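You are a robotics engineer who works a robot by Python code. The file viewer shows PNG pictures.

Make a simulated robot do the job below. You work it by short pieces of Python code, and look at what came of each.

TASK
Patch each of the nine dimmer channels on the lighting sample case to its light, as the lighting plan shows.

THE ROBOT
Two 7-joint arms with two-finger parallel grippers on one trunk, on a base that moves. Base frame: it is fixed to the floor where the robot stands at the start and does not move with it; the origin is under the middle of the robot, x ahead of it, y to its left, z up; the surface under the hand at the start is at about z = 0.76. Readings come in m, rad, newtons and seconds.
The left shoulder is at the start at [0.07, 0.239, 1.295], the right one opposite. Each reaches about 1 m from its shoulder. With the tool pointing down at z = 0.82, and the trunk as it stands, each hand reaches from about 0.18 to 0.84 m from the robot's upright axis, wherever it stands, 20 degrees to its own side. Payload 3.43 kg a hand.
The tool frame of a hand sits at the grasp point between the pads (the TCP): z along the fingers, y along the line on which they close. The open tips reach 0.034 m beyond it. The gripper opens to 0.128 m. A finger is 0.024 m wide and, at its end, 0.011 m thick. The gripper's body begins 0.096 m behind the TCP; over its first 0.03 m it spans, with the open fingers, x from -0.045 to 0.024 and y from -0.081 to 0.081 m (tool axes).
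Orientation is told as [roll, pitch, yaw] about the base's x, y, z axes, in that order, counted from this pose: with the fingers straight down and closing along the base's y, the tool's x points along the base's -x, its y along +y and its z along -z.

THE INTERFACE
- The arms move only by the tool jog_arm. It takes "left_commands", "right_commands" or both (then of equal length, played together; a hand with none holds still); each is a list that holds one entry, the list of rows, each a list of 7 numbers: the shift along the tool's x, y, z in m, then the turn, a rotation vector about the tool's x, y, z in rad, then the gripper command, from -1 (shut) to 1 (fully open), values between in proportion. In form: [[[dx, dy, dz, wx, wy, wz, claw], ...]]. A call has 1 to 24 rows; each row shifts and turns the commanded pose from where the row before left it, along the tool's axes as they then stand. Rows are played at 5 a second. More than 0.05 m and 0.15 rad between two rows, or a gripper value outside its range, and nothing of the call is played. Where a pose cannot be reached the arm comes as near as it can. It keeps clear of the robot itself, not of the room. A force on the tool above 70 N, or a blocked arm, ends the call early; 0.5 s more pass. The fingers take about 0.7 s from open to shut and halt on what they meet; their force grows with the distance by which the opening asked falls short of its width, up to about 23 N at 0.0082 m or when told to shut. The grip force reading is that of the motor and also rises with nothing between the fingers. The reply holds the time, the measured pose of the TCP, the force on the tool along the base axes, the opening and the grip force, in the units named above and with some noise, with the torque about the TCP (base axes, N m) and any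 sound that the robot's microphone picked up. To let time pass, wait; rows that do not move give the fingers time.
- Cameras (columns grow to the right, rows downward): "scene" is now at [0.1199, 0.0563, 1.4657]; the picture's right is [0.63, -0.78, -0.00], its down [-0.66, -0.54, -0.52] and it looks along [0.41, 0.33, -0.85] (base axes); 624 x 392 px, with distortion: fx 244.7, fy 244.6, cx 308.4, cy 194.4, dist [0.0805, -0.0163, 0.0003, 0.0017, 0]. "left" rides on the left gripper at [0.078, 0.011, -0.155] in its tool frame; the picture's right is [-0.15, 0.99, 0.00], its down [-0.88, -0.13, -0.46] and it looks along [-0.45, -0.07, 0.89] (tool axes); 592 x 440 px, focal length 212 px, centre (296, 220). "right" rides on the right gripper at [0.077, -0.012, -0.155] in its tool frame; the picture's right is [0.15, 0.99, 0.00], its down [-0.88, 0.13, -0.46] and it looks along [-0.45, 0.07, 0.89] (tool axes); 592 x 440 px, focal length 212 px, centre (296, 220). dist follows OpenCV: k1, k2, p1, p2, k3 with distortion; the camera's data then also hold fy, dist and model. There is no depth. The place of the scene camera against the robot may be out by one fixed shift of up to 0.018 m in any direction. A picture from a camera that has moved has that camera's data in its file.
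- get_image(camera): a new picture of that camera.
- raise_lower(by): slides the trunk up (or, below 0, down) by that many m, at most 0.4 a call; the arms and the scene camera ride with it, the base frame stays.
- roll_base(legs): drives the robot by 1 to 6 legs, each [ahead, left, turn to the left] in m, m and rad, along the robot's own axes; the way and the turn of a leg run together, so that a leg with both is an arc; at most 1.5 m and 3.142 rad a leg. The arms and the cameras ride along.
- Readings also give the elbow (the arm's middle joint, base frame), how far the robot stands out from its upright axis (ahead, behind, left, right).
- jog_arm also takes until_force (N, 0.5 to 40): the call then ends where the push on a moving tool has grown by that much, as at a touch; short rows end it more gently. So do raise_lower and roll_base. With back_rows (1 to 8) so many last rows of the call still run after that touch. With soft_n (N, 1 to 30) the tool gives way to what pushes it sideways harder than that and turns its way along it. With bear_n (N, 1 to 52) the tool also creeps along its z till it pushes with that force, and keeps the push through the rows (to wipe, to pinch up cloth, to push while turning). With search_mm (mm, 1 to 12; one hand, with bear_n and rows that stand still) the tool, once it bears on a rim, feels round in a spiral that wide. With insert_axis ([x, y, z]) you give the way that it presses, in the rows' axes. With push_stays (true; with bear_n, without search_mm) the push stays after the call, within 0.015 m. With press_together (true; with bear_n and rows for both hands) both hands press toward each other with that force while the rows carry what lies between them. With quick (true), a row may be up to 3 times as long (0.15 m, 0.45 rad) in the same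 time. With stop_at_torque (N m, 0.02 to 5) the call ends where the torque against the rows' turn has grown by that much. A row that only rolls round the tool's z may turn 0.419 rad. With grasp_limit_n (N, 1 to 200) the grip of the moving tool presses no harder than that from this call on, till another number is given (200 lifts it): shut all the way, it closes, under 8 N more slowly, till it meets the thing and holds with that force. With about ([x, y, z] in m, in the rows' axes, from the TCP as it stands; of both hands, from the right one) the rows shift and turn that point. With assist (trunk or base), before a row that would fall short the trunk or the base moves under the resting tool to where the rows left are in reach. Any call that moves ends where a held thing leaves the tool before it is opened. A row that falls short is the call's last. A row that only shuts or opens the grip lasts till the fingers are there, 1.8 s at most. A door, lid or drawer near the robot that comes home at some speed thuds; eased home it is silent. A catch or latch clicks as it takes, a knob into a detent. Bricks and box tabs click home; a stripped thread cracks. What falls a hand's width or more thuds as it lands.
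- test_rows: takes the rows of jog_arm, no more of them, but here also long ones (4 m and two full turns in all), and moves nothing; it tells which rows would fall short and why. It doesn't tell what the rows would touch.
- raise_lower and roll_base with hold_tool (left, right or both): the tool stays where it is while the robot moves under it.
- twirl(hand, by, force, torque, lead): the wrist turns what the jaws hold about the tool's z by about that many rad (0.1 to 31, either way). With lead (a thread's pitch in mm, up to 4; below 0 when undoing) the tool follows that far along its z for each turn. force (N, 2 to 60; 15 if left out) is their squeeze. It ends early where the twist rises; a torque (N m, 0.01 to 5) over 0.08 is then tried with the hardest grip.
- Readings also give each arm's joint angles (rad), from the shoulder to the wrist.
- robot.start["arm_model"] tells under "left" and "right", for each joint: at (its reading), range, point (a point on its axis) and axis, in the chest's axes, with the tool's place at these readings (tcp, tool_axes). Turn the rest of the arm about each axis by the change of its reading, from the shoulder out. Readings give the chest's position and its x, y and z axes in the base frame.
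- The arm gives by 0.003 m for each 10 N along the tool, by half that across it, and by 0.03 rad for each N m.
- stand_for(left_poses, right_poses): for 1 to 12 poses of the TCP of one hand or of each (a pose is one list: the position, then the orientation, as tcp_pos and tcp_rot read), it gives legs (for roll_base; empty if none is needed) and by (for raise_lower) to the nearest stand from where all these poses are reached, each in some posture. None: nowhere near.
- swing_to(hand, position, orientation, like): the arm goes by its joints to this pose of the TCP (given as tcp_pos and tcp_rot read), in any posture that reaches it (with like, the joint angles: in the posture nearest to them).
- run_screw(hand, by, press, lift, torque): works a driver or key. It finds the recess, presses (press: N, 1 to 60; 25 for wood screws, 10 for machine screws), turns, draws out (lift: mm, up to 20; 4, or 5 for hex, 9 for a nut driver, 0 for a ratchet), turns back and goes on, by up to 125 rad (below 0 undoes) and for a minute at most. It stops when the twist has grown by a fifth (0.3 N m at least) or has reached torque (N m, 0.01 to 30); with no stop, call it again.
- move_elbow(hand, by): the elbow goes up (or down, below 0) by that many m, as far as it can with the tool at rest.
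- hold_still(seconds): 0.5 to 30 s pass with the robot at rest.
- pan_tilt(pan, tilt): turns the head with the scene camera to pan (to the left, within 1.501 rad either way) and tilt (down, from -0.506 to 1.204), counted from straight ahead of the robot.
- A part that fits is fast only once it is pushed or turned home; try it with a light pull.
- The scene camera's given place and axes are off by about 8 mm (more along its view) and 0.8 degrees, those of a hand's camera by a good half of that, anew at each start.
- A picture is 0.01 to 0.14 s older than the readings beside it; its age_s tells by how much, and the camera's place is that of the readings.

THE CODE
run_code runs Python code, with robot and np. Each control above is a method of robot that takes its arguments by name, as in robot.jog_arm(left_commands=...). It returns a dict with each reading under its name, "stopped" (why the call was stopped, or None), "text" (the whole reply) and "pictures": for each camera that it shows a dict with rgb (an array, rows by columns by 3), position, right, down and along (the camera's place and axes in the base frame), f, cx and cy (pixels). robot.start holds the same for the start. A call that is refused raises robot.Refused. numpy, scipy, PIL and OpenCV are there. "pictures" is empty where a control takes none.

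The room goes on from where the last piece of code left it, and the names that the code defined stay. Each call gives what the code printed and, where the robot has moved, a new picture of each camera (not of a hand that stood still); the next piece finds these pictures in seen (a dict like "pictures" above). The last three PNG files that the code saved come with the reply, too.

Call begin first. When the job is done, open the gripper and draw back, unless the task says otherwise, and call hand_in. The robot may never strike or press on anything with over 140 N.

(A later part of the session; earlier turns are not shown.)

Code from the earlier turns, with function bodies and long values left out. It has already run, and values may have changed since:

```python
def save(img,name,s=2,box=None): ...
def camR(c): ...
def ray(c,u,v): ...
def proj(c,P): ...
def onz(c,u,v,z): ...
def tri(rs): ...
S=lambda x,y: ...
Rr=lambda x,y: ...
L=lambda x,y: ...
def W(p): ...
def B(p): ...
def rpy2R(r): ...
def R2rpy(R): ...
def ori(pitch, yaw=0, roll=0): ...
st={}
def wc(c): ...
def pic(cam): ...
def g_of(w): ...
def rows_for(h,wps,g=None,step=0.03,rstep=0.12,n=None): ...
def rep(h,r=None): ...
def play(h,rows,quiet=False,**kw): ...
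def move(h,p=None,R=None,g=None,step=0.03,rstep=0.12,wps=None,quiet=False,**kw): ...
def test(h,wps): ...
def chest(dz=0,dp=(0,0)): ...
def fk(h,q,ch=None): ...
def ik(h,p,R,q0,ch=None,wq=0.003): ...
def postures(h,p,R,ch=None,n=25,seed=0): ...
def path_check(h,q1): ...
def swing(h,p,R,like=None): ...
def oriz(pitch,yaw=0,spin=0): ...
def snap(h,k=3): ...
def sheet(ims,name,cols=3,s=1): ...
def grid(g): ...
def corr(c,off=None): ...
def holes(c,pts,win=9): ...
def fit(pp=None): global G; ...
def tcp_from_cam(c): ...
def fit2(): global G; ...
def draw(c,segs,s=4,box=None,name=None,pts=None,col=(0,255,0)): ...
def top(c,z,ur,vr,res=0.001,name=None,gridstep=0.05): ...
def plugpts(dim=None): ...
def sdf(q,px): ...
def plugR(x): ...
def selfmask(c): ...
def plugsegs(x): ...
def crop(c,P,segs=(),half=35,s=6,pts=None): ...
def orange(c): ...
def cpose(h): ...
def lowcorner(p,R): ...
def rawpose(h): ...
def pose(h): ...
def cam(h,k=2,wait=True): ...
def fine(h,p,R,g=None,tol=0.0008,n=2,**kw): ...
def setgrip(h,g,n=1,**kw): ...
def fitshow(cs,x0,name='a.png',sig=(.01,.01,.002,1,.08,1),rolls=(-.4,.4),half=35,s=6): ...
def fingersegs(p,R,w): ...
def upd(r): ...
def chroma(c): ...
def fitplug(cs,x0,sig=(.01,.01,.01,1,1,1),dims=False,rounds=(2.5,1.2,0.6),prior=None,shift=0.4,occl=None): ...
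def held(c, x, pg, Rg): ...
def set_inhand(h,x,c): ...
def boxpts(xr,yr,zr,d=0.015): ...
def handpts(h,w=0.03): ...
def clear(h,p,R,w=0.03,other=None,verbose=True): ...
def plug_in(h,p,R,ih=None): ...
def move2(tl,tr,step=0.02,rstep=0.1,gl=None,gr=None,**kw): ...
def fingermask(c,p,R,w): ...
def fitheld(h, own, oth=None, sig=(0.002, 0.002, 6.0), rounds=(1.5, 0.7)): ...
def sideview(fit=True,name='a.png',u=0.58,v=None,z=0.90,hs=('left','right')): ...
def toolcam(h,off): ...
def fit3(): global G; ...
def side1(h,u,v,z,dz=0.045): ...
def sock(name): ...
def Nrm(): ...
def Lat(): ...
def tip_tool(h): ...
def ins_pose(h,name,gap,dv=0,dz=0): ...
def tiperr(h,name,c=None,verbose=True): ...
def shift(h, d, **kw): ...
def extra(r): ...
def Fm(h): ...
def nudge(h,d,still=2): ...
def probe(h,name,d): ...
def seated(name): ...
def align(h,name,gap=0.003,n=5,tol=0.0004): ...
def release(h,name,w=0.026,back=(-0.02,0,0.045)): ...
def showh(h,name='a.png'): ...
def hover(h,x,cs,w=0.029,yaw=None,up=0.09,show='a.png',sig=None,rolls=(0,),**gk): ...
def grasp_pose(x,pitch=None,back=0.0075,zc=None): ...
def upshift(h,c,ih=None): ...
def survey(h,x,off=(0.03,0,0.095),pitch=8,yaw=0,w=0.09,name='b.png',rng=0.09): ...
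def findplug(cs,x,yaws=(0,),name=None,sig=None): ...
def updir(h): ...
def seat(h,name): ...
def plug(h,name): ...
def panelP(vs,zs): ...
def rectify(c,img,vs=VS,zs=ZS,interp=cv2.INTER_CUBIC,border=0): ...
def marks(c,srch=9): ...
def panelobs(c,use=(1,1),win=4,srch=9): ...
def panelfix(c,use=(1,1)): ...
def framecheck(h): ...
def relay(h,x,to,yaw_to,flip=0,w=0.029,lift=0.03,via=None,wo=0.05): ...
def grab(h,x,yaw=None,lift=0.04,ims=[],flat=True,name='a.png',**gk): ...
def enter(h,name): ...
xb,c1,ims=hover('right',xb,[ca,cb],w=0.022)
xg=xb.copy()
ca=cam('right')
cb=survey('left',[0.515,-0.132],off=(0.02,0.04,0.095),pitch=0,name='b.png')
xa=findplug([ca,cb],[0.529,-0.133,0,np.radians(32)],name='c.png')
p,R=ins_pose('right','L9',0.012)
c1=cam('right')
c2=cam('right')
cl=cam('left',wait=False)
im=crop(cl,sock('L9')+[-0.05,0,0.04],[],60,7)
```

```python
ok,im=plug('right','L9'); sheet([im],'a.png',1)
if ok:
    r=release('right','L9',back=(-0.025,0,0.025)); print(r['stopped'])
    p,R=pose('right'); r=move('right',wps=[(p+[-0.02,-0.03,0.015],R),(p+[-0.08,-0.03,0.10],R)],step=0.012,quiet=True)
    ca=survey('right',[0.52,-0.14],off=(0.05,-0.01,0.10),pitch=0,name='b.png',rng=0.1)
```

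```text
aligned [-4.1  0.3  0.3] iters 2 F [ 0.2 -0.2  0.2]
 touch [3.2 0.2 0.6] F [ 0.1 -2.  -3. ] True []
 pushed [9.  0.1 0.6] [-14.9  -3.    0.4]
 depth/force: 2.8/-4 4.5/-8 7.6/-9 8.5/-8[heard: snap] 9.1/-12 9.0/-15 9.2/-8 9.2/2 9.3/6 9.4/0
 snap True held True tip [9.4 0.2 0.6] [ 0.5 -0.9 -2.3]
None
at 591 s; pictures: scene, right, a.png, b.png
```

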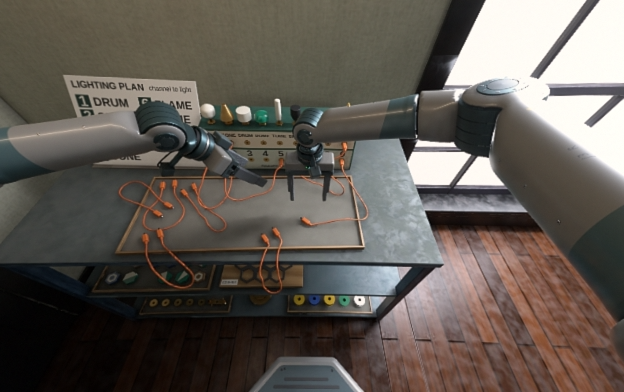

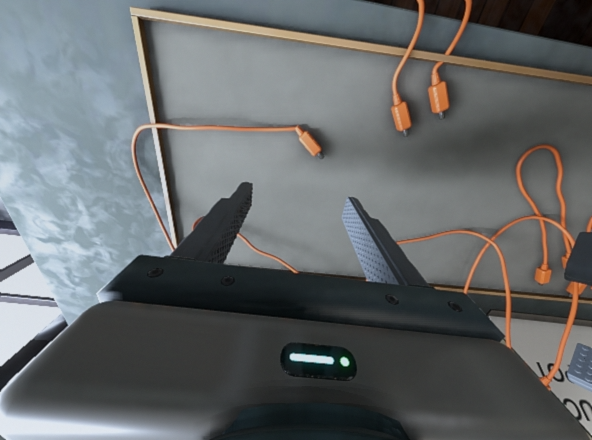

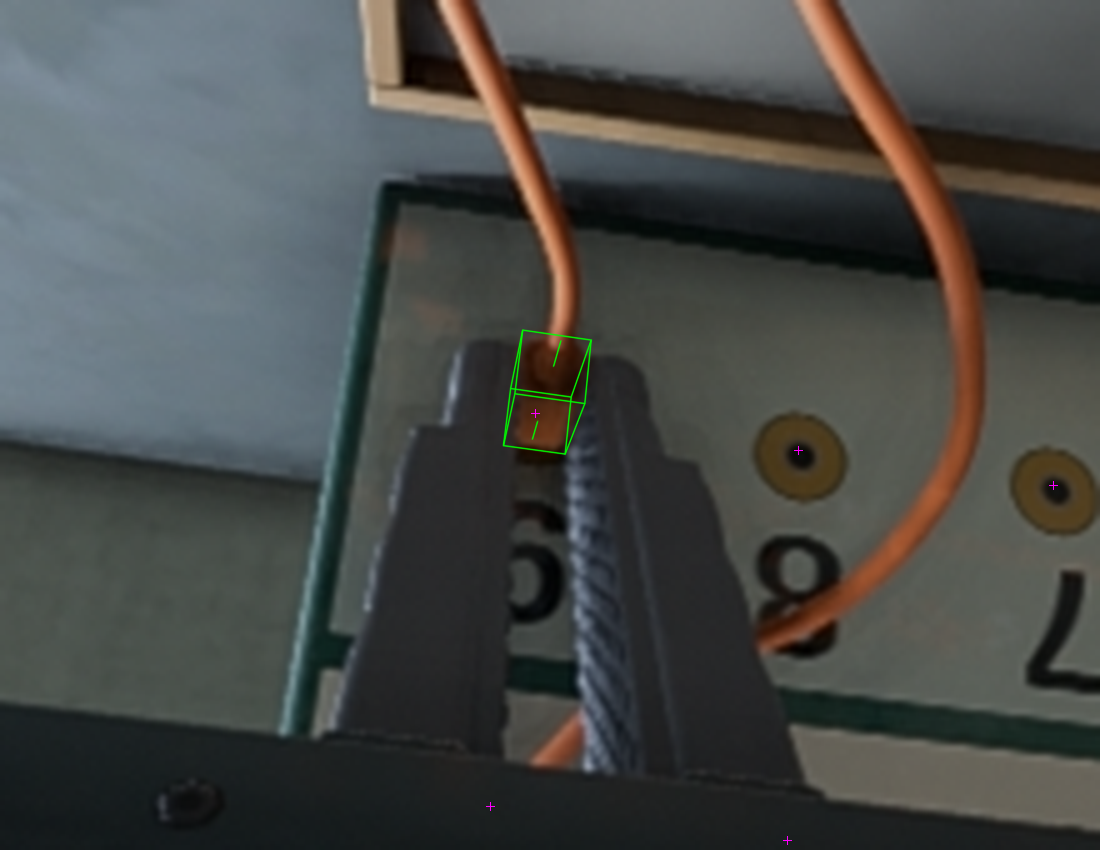

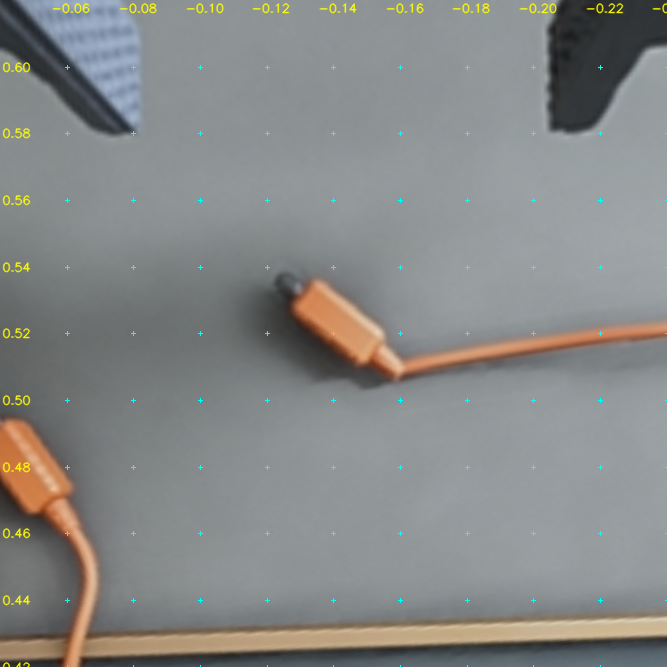

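```python
xb=findplug([ca],[0.523,-0.141,0,np.radians(52)])
r=move('left',(0.55,0.16,1.02),ori(35,-40),quiet=True)
xb2,c1,ims=hover('right',xb,[ca]); assert np.linalg.norm(xb2[:2]-xb[:2])<0.004
c4=grab('right',xb2,ims=ims,name='b.png')
p,R=ins_pose('right','U6',0.012); clear('right',p,R)
r=move('right',wps=[((0.56,-0.16,0.90),ori(45,25)),(p+[-0.05,0,0.01],R),(p,R)],step=0.012,rstep=0.08,quiet=True)
ok,im=plug('right','U6'); sheet([im],'a.png',1)
if ok:
    r=release('right','U6'); print(r['stopped'])
    r=move('right',(0.60,-0.12,1.0),ori(25,0),quiet=True)
    ca=survey('right',[0.47,-0.035],off=(0.04,0.0,0.085),pitch=0,name='c.png',rng=0.09)
```

```text
found [ 0.5226 -0.1411  0.7747] [52.1 -0.1  3.4] 0.173
right clear {'hand': 0.279, 'case': 0.218, 'lamps': 0.225, 'plan': 0.431, 'table': 0.001}
plug [ 0.5226 -0.142   0.7742] deg [51.3  0.1  1.5] err 0.2
at grasp [ 0.0015 -0.001   0.0014]
inhand right [0.0032 0.     0.0358] 45.05173236470819
width 0.0119 upshift -0.9
right clear {'hand': 0.132, 'case': 0.022, 'lamps': 0.029, 'plan': 0.271, 'table': 0.123}
code12:33: RuntimeWarning: invalid value encountered in scalar divide
  out.append((k,(w*xx).sum()/w.sum(),(w*yy).sum()/w.sum()))
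 aligned [-2.6  0.   0.7] iters 4 F [ 0.2 -0.1  0.1]
 touch [3.1 0.2 0.4] F [ 0.1 -0.5  0.4] True []
 pushed [9.5 0.2 0.3] [-14.7  -3.4   3.5]
 depth/force: 3.8/-5 4.6/-8 5.5/-10 9.1/-8[heard: snap] 9.5/-11 9.5/-15 9.5/-8 9.5/3 9.4/-2
 snap True held True tip [9.4 0.2 0.4] [-1.5 -1.3  1.4]
None
at 633 s; pictures: scene, right, left, b.png, a.png, c.png
```

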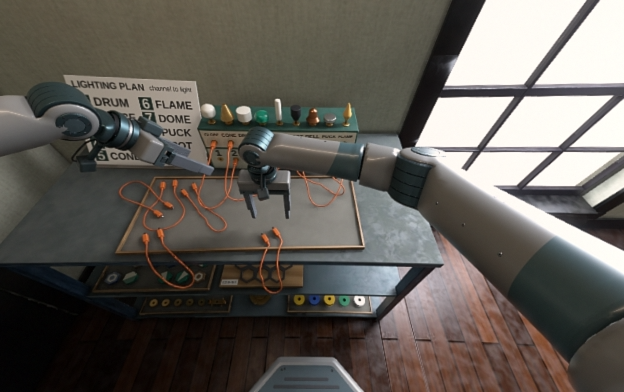

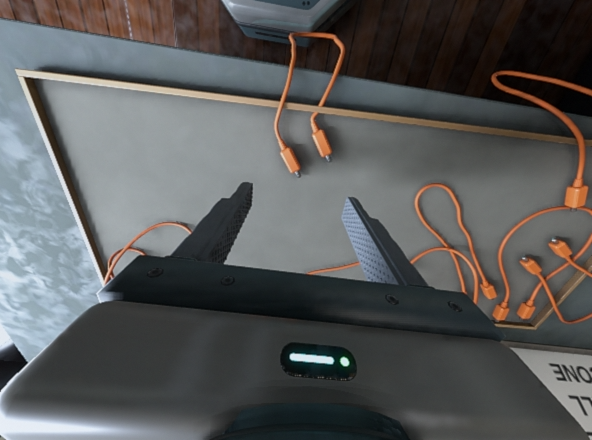

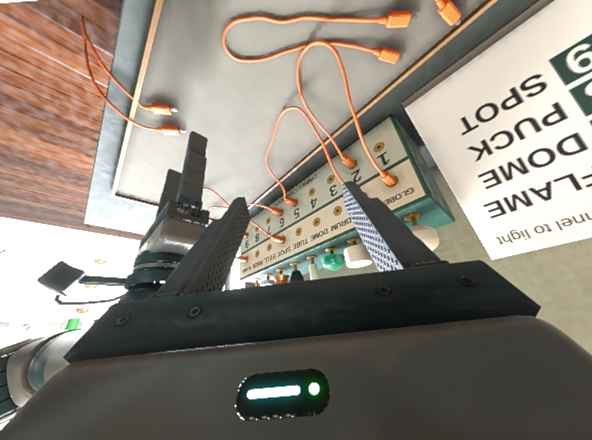

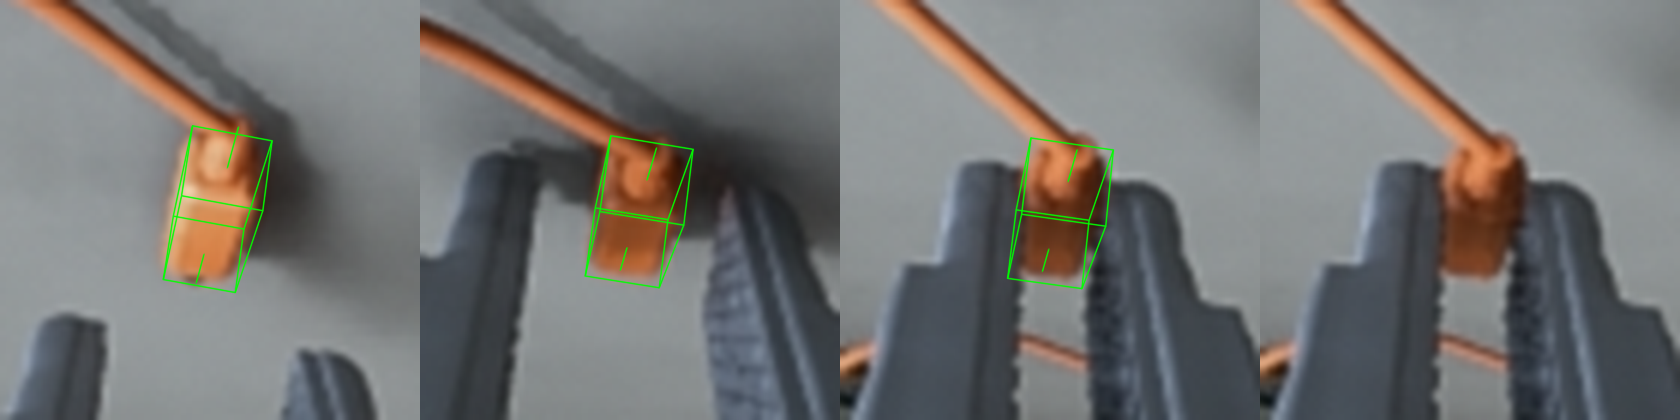

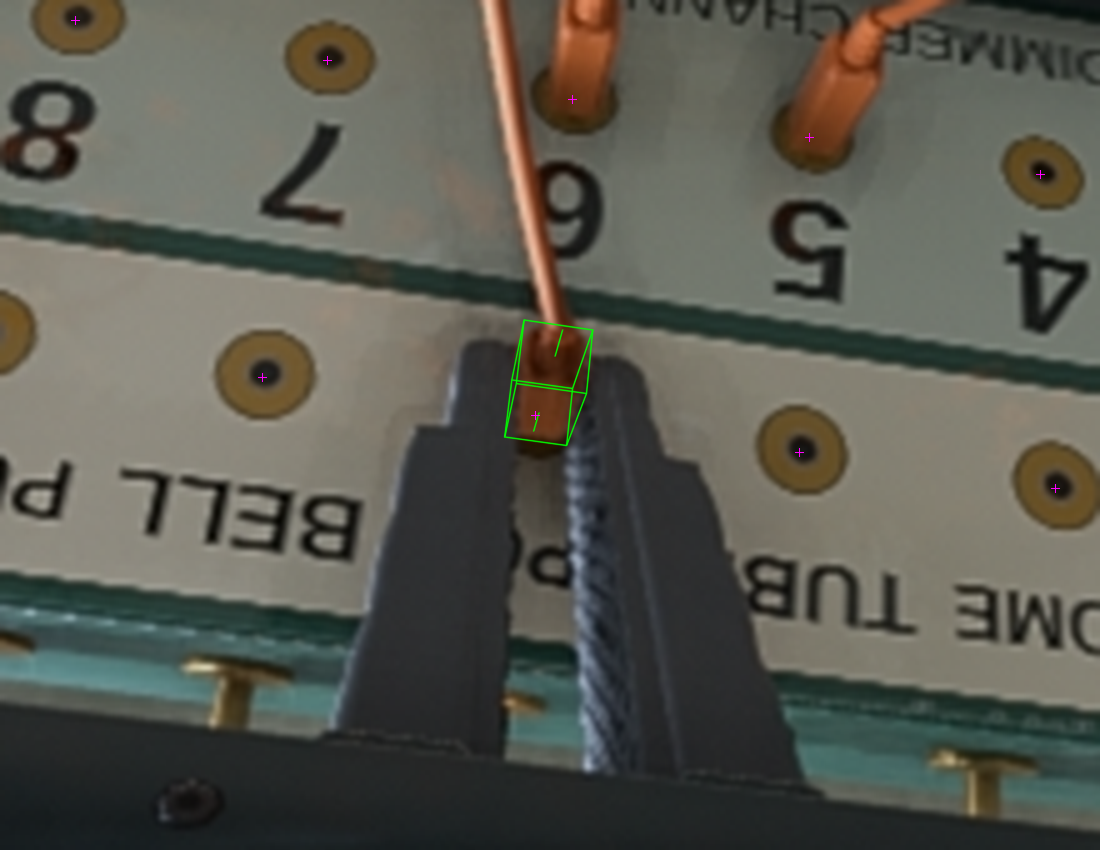

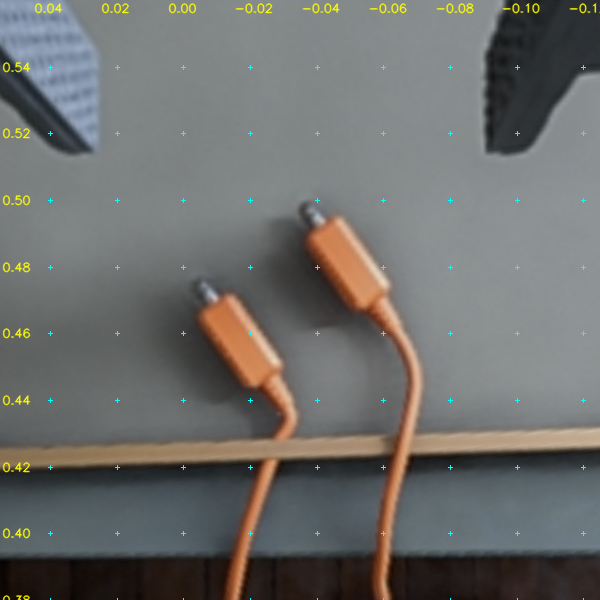

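```python
_holes=holes
def holes(c,pts,win=9):
    with np.errstate(all='ignore'): return [a for a in _holes(c,pts,win) if np.isfinite(a[1])]
r=move('right',(0.50,-0.06,0.835),ori(35,115),quiet=True); cb=cam('right')
TILT=(.01,.01,.002,1,.15,.15)
f1,i1=fitshow([ca,cb],[0.458,-0.017,0.775,np.radians(35),0,0],None,TILT,(0,))
f2,i2=fitshow([ca,cb],[0.481,-0.049,0.775,np.radians(36),0,0],None,TILT,(0,))
sheet(i1+[crop(cb,f1[:3])]+i2+[crop(cb,f2[:3])],'a.png',3)
```

```text
plug [ 0.4566 -0.0183  0.7764] deg [35.2 -0.2 -4.7] err 0.158
plug [ 0.4793 -0.0497  0.7752] deg [36.8 -0.4  3.3] err 0.119
at 637 s; pictures: scene, right, a.png
```

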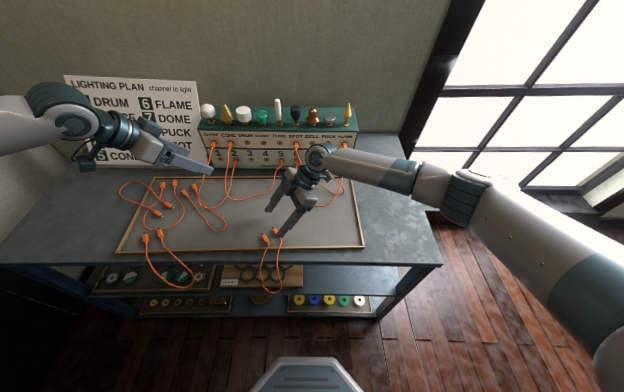

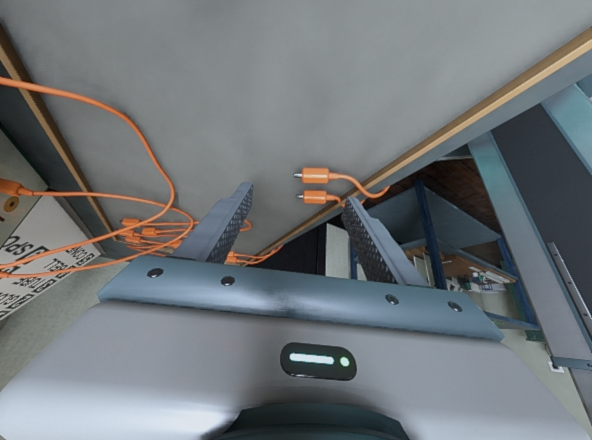

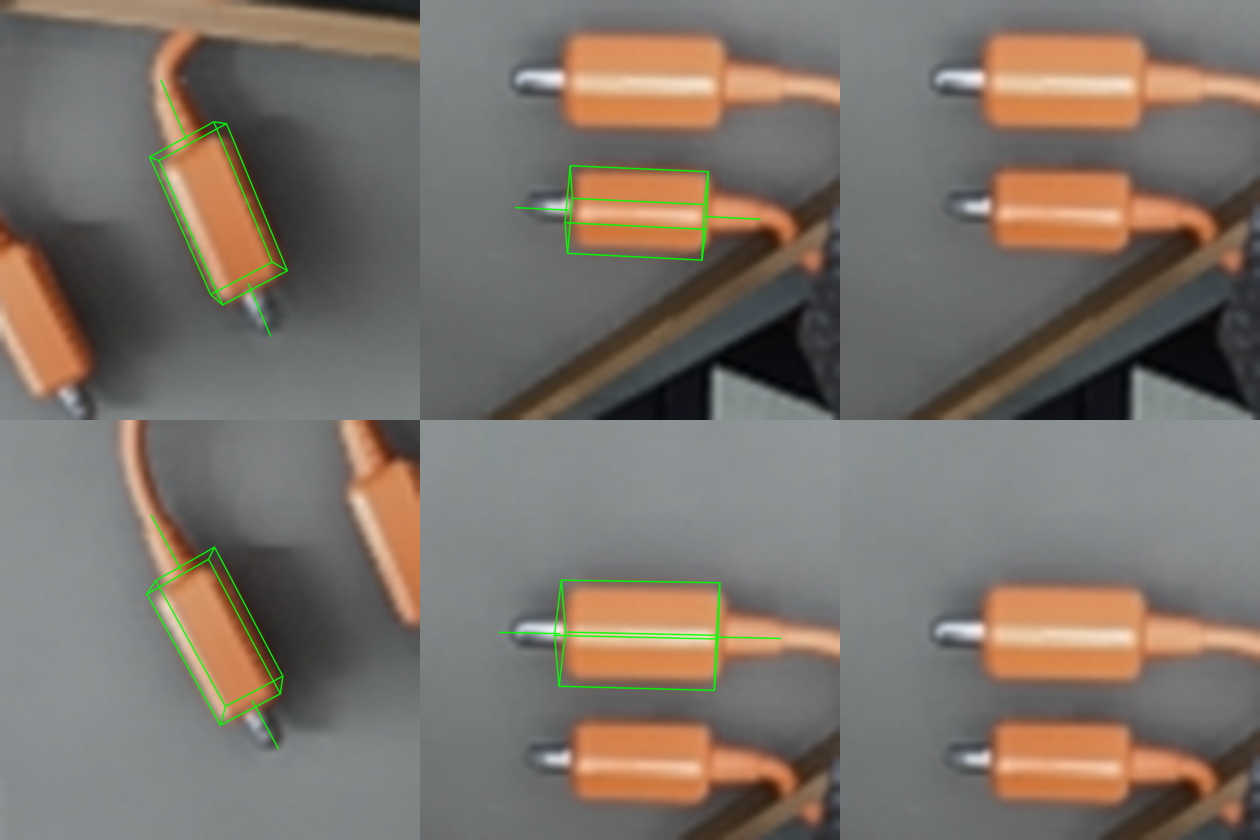

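```python
r=move('right',wps=[((0.50,-0.08,0.92),ori(35,100)),((0.58,-0.32,1.0),ori(35,30))],quiet=True)
f1=findplug([ca,cb],f1); f2=findplug([ca,cb],f2)
xa,c1,ims=hover('left',f1,[ca,cb],w=0.023); print(xa[:3]-f1[:3],st['left_joint angles']); assert np.linalg.norm(xa[:2]-f1[:2])<0.003
c4=grab('left',xa,ims=ims,name='a.png')
r=move('left',(0.53,0.10,0.87),ori(45,-45),step=0.012,rstep=0.08)
ca=survey('right',f2,off=(0.04,-0.05,0.09),pitch=0,name='b.png')
```

```text
found [ 0.4564 -0.0179  0.7753] [35.2 -0.2 -4. ] 0.159
found [ 0.4793 -0.0496  0.7748] [36.8 -0.2  2.8] 0.121
left clear {'hand': 0.18, 'case': 0.291, 'lamps': 0.319, 'plan': 0.38, 'table': 0.001}
plug [ 0.4557 -0.0175  0.7748] deg [34.8  0.1 -3.4] err 0.187
[-0.0007  0.0004 -0.0005] [1.159, 0.286, -2.042, 2.018, 0.485, -1.922, 2.529]
at grasp [-0.0005  0.0003 -0.0005]
inhand left [0.0017 0.     0.0344] 45.11975239612654
width 0.0121 upshift 1.8
left pos [0.5312 0.1021 0.87  ] z [ 0.499  -0.5028 -0.7058] y [ 0.7075  0.7067 -0.0032] F [ 0.6 -0.5 -0.1] w 0.0121 gf 22.9 elbow [0.264 0.423 1.27 ]
at 659 s; pictures: scene, right, left, a.png, b.png
```

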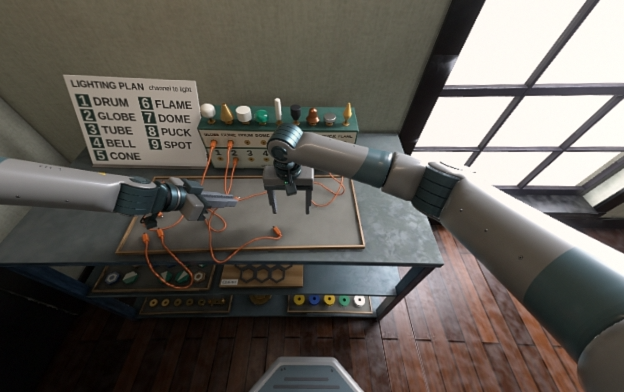

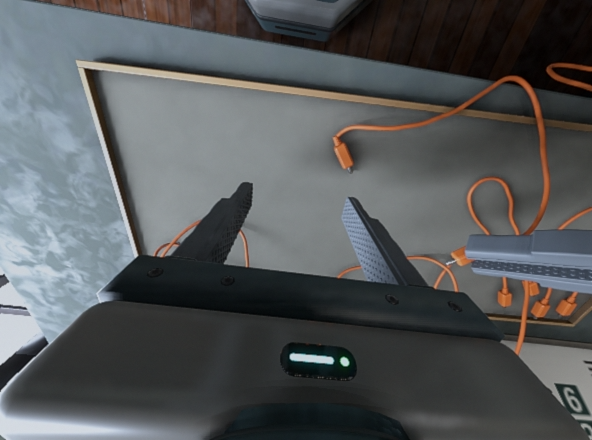

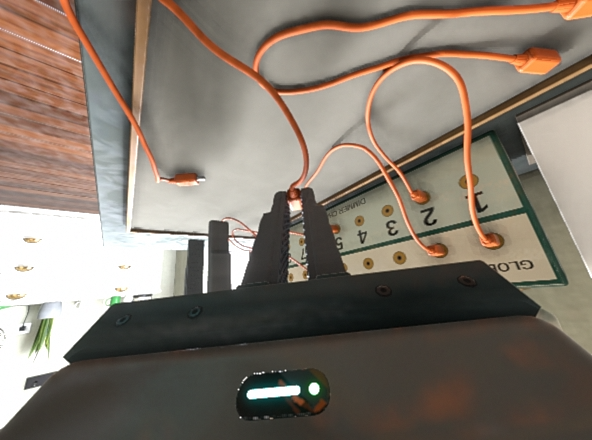

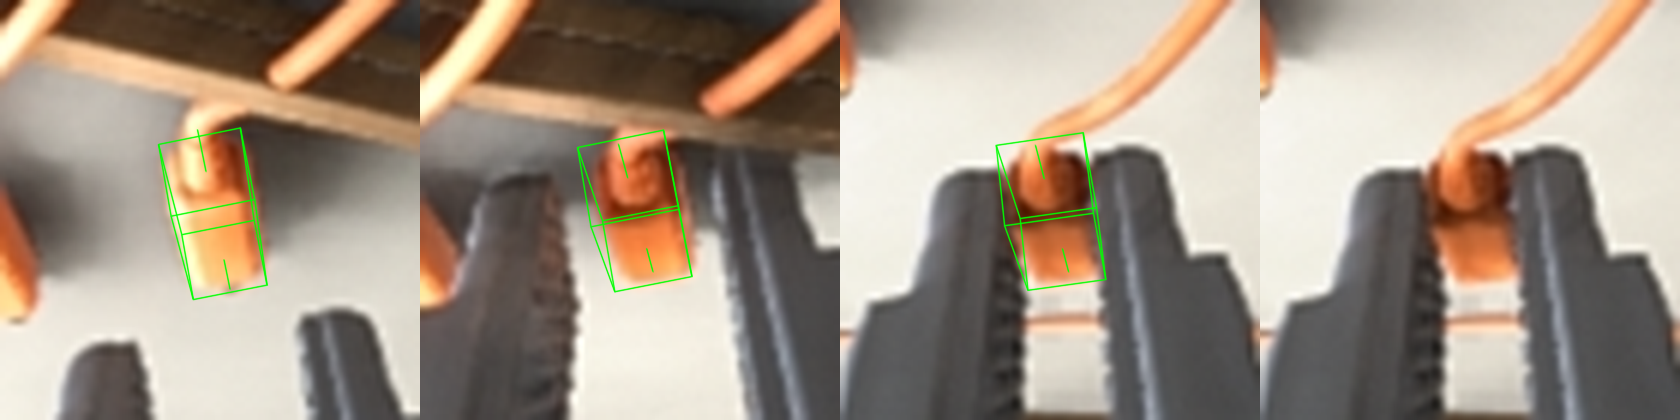

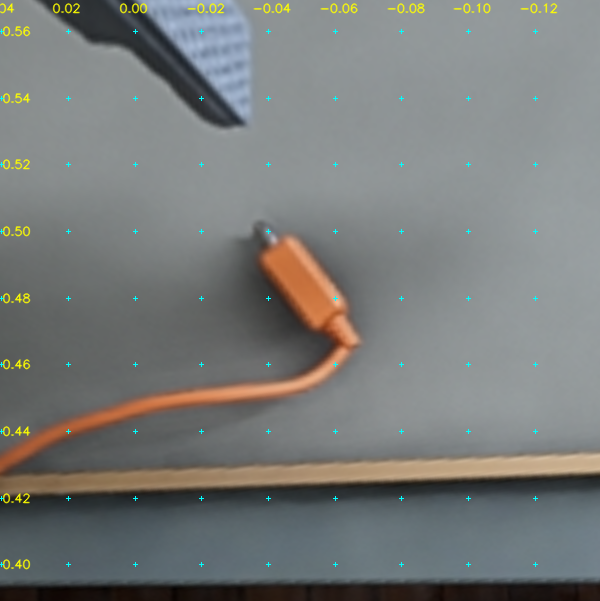

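```python
xb=findplug([ca],f2+[0.003,0,0,0,0,0])
xb2,c1,ims=hover('right',xb,[ca],w=0.026); assert np.linalg.norm(xb2[:2]-xb[:2])<0.004
c4=grab('right',xb2,ims=ims,name='b.png')
p,R=ins_pose('right','L8',0.010); pl=np.array([0.64,-0.03,0.94]); Rl=ori(45,-45)
clear('right',p,R,other=(pl,Rl)); clear('left',pl,Rl,other=(p,R)); clear('right',p+[0,0,.1],R,other=(pl,Rl))
r=move2(((0.55,0.06,0.93),Rl),((0.54,-0.13,0.92),ori(45,10)),step=0.012)
r=move2((pl,Rl),(p+[-0.02,0,0.10],R),step=0.012)
cr=cam('right'); cl=cam('left',wait=False)
im=draw(cr,[[sock('L8'),sock('L8')-0.04*Nrm()]],3,(100,0,500,300),'a.png')
```

```text
found [ 0.4835 -0.0508  0.7748] [36.6 -0.  -4.7] 0.192
right clear {'hand': 0.126, 'case': 0.263, 'lamps': 0.291, 'plan': 0.381, 'table': 0.001}
plug [ 0.4832 -0.051   0.7743] deg [35.5  0.4 -2.9] err 0.227
at grasp [0.0002 0.0005 0.0005]
inhand right [0.0027 0.     0.0359] 44.93660606636771
width 0.0122 upshift -0.7
right clear {'hand': 0.074, 'case': 0.019, 'lamps': 0.07, 'plan': 0.381, 'table': 0.042}
left clear {'hand': 0.068, 'case': 0.087, 'lamps': 0.094, 'plan': 0.188, 'table': 0.14}
right clear {'hand': 0.086, 'case': 0.019, 'lamps': 0.026, 'plan': 0.381, 'table': 0.142}
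at 675 s; pictures: scene, right, left, b.png, a.png
```

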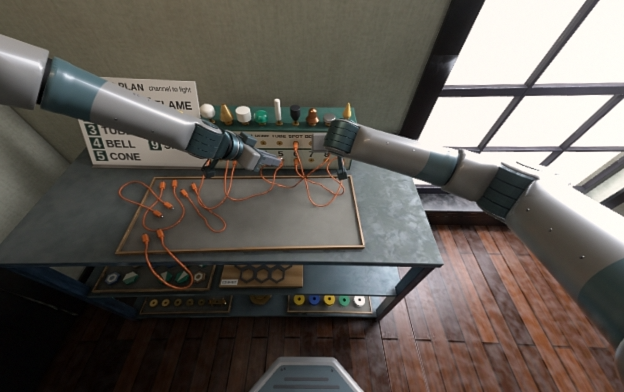

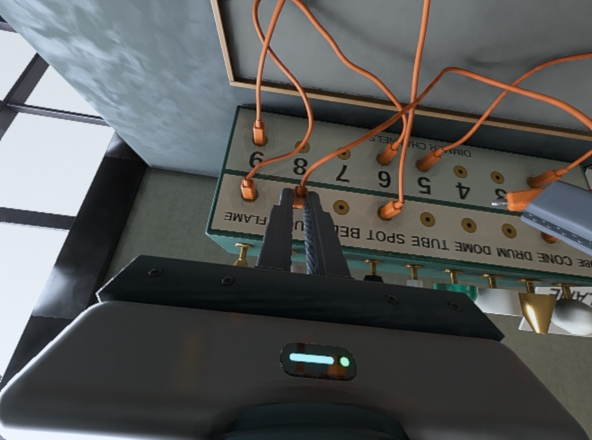

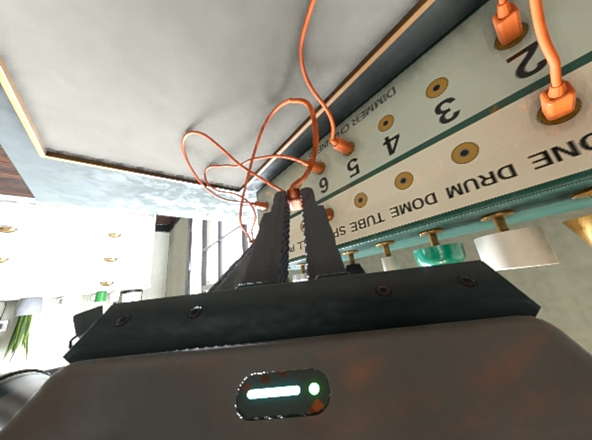

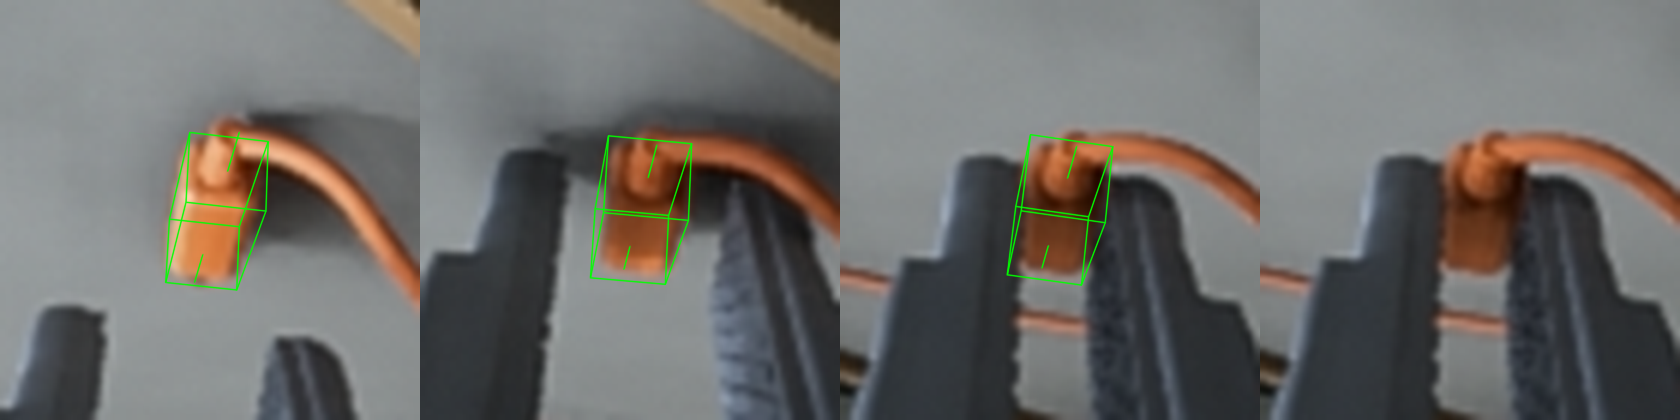

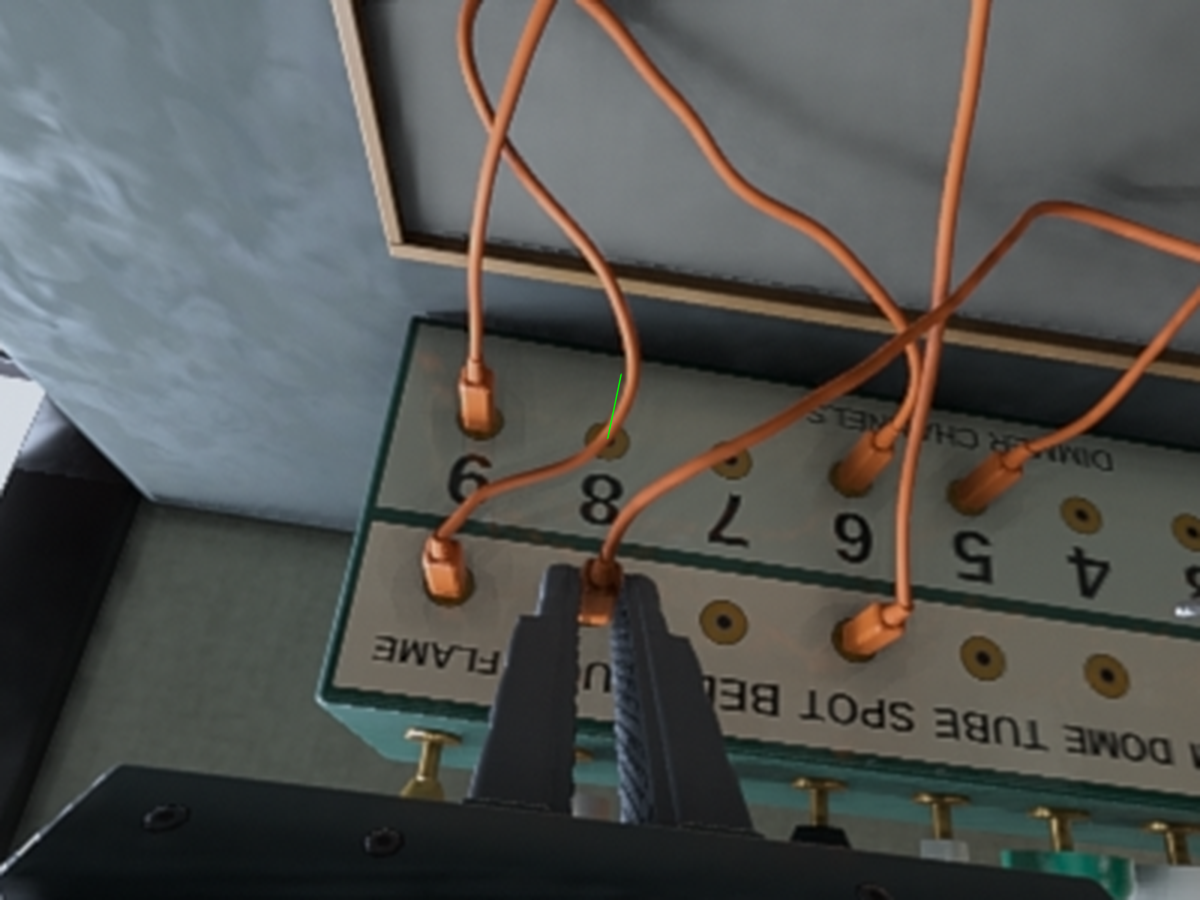

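```python
p,R=ins_pose('right','L8',0.005)
r=move('right',p+[0,0,0.10],R,step=0.01,quiet=True); fine('right',p+[0,0,0.10],R); e,c=tiperr('right','L8')
ims=[]
for dz in(0.05,0.025,0.0):
    r=move('right',p+[0,0,dz],R,step=0.005,until_force=4,quiet=True); print(r['stopped'])
    e,c=tiperr('right','L8'); ims.append(c['rgb'][60:300,160:460])
    if r['stopped']: break
sheet(ims,'a.png',3,2)
```

```text
right L8 tip mm (in,left,up) [ -4.8  -0.1 100.1] by arm [ -4.7   0.1 100.2] n 22 ang [0.2 0.1 0. ] F [ 0.3 -0.1 -0.5]
None
right L8 tip mm (in,left,up) [-6.1 -0.5 49.6] by arm [-7.  -0.1 49.2] n 13 ang [-0.3  0.  -0. ] F [-0.4 -0.2 -0.5]
None
right L8 tip mm (in,left,up) [-3.6 -0.5 25.2] by arm [-4.3  0.1 26.3] n 14 ang [ 0.2 -0.2 -0. ] F [0.5 0.5 0. ]
None
right L8 tip mm (in,left,up) [-4.7 -1.3 -0.5] by arm [-5.2 -0.7 -0.1] n 11 ang [ 0.1 -0.1 -0.1] F [-0.1  0.1 -0.4]
at 685 s; pictures: scene, right, a.png
```

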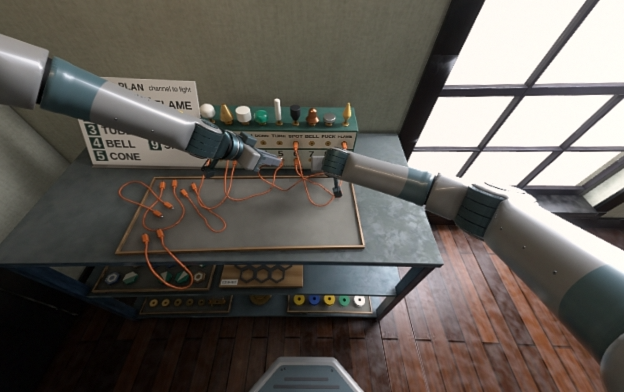

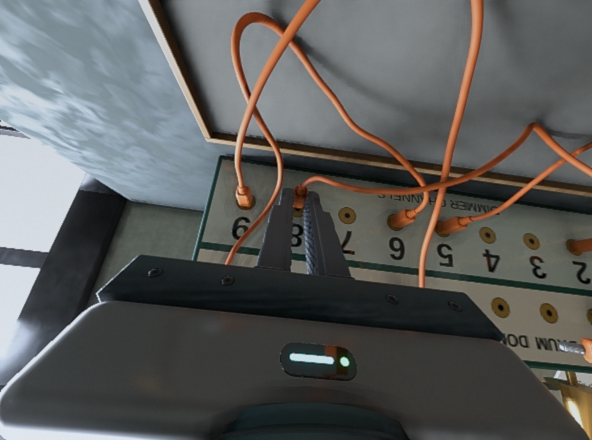

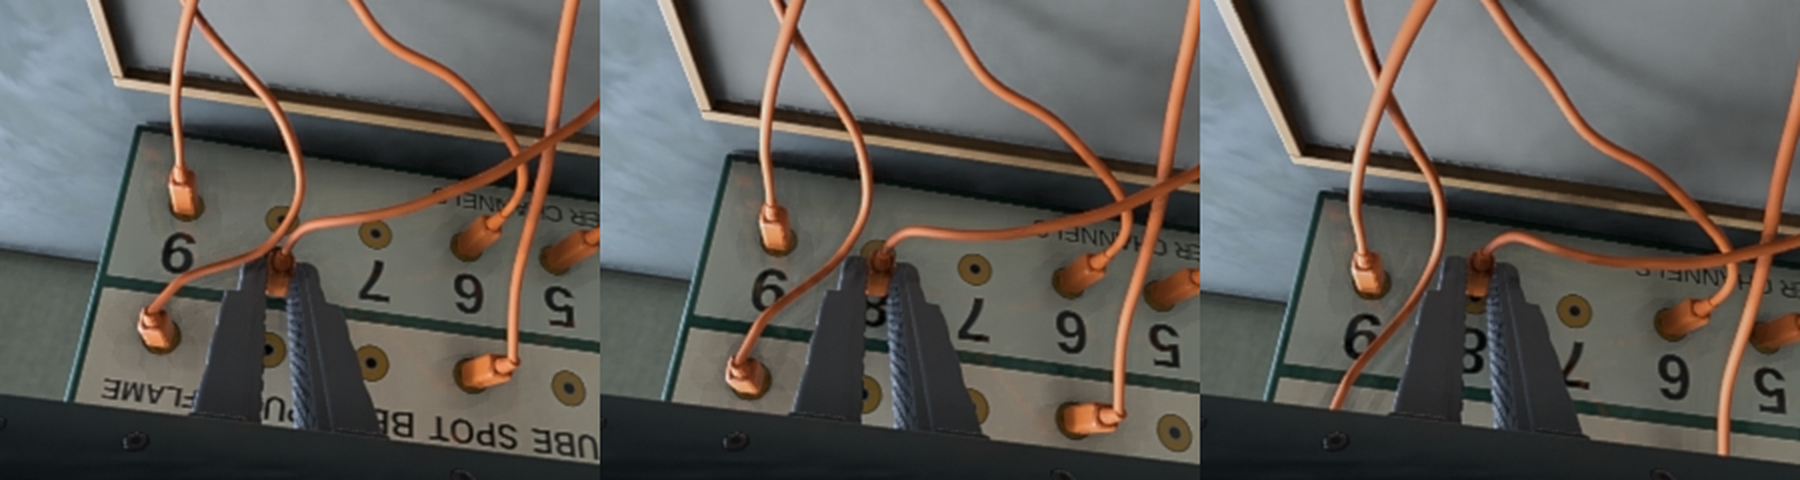

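```python
def plug2(h,name):
    align(h,name); ok=enter(h,name)
    if ok: ok=seat(h,name)
    im=showh(h,None); return ok,im
ok,im=plug2('right','L8'); sheet([im],'a.png',1)
if ok:
    r=release('right','L8',w=0.024,back=(-0.015,0,0.05)); print(r['stopped'])
    p,R=pose('right'); r=move('right',wps=[(p+[-0.03,0,0.07],R),((0.60,-0.42,1.0),ori(40,30))],step=0.015,quiet=True)
    cs=pic('scene'); save(cs['rgb'],'b.png',6,(230,110,400,240))
```

```text
aligned [-2.3  0.3  0.2] iters 1 F [ 0.1 -0.2 -0.2]
 touch [ 3.5 -0.2  0.8] F [ 0.3 -1.5 -0.1] True []
 pushed [9.6 0.2 0.6] [-16.5  -3.7   2.8]
 depth/force: 3.5/-4 4.4/-7 5.2/-10 9.5/-8[heard: snap] 9.4/-12 9.6/-16 9.6/-9 9.5/-1 9.6/5 9.5/-1
 snap True held True tip [9.5 0.1 0.7] [-0.8 -0.5  0.3]
None
at 709 s; pictures: scene, right, a.png, b.png
```

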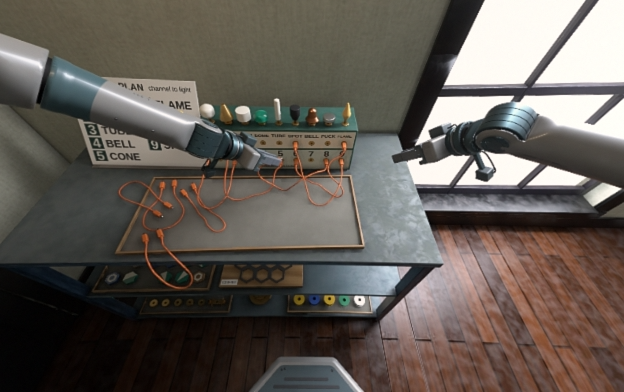

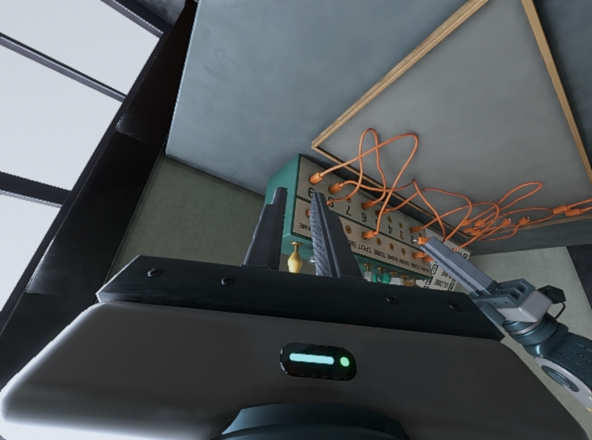

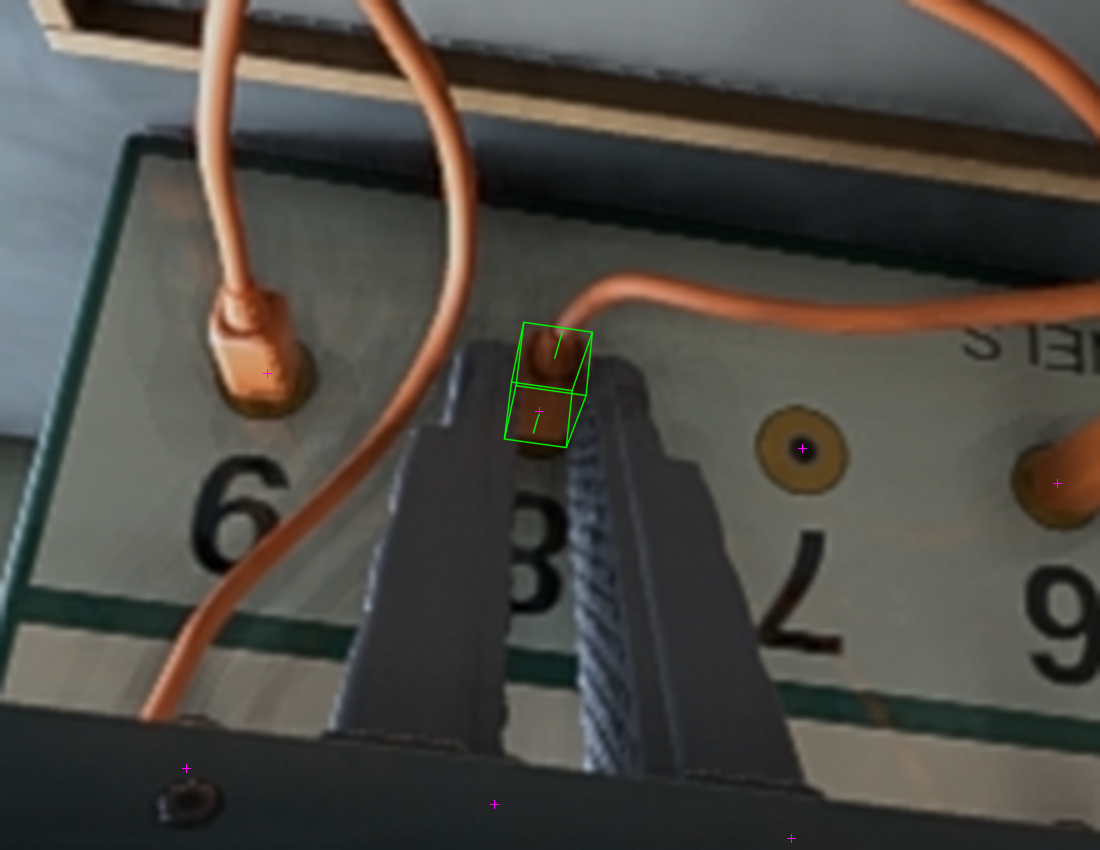

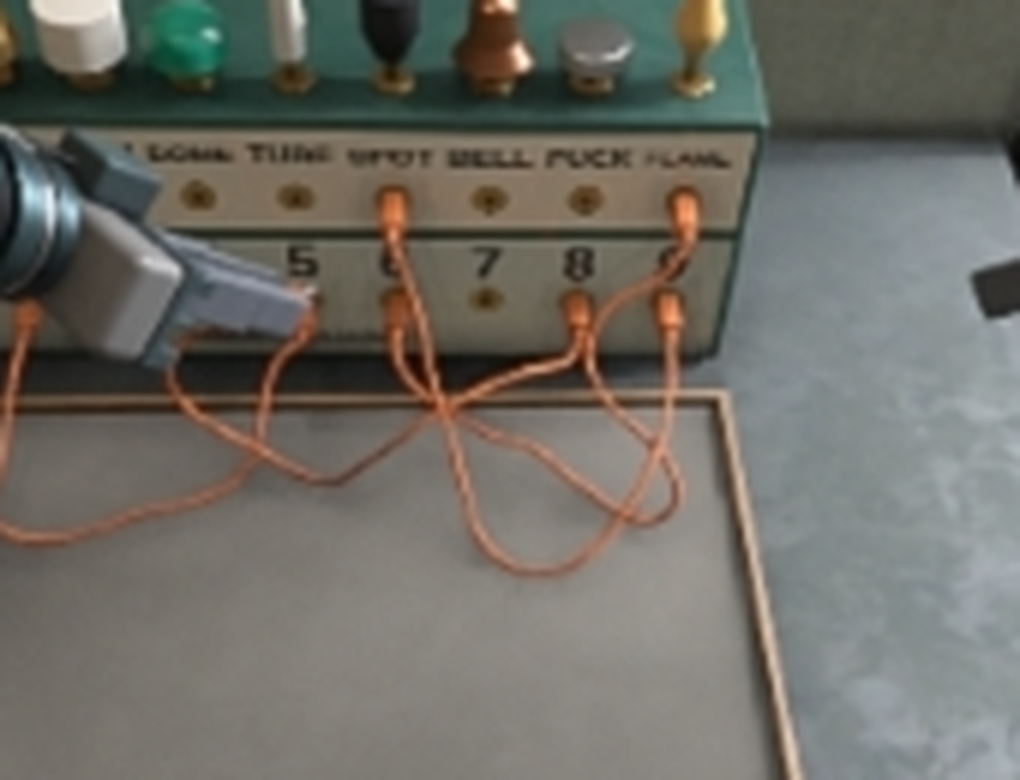

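```python
r=move('right',(0.55,-0.55,1.02),ori(40,30),quiet=True)
p,R=ins_pose('left','U8',0.012); clear('left',p,R)
wps=[((0.54,-0.10,0.96),ori(45,-30)),((0.52,-0.27,0.96),ori(45,-15)),((0.62,-0.25,0.95),R),(p,R)]
t=test('left',wps); print(t); assert 'every row' in t
r=move('left',wps=wps,step=0.014,rstep=0.08,quiet=True)
ok,im=plug('left','U8'); sheet([im],'a.png',1)
if ok:
    r=release('left','U8'); print(r['stopped'])
    r=move('left',wps=[((0.62,-0.18,1.02),ori(40,0)),((0.55,0.15,1.02),ori(35,-20))],quiet=True)
    cs=pic('scene'); save(cs['rgb'],'b.png',5,(110,110,400,300))
```

```text
left clear {'hand': 0.214, 'case': 0.021, 'lamps': 0.028, 'plan': 0.381, 'table': 0.121}
every row is in reach
 aligned [-3.1 -0.2  0.6] iters 4 F [ 0.2  0.1 -0.2]
 touch [1.3 0.1 1. ] F [-0.4  0.  -0.1] True []
 touch [1.4 0.  0.9] F [-0.7  1.7  0.9] True []
 touch [1.4 0.1 1. ] F [-0.4 -2.5  0.3] True []
 touch [1.9 0.1 0.9] F [-1.  -0.3 -1.3] True []
at 736 s; pictures: scene, right, left, a.png
```

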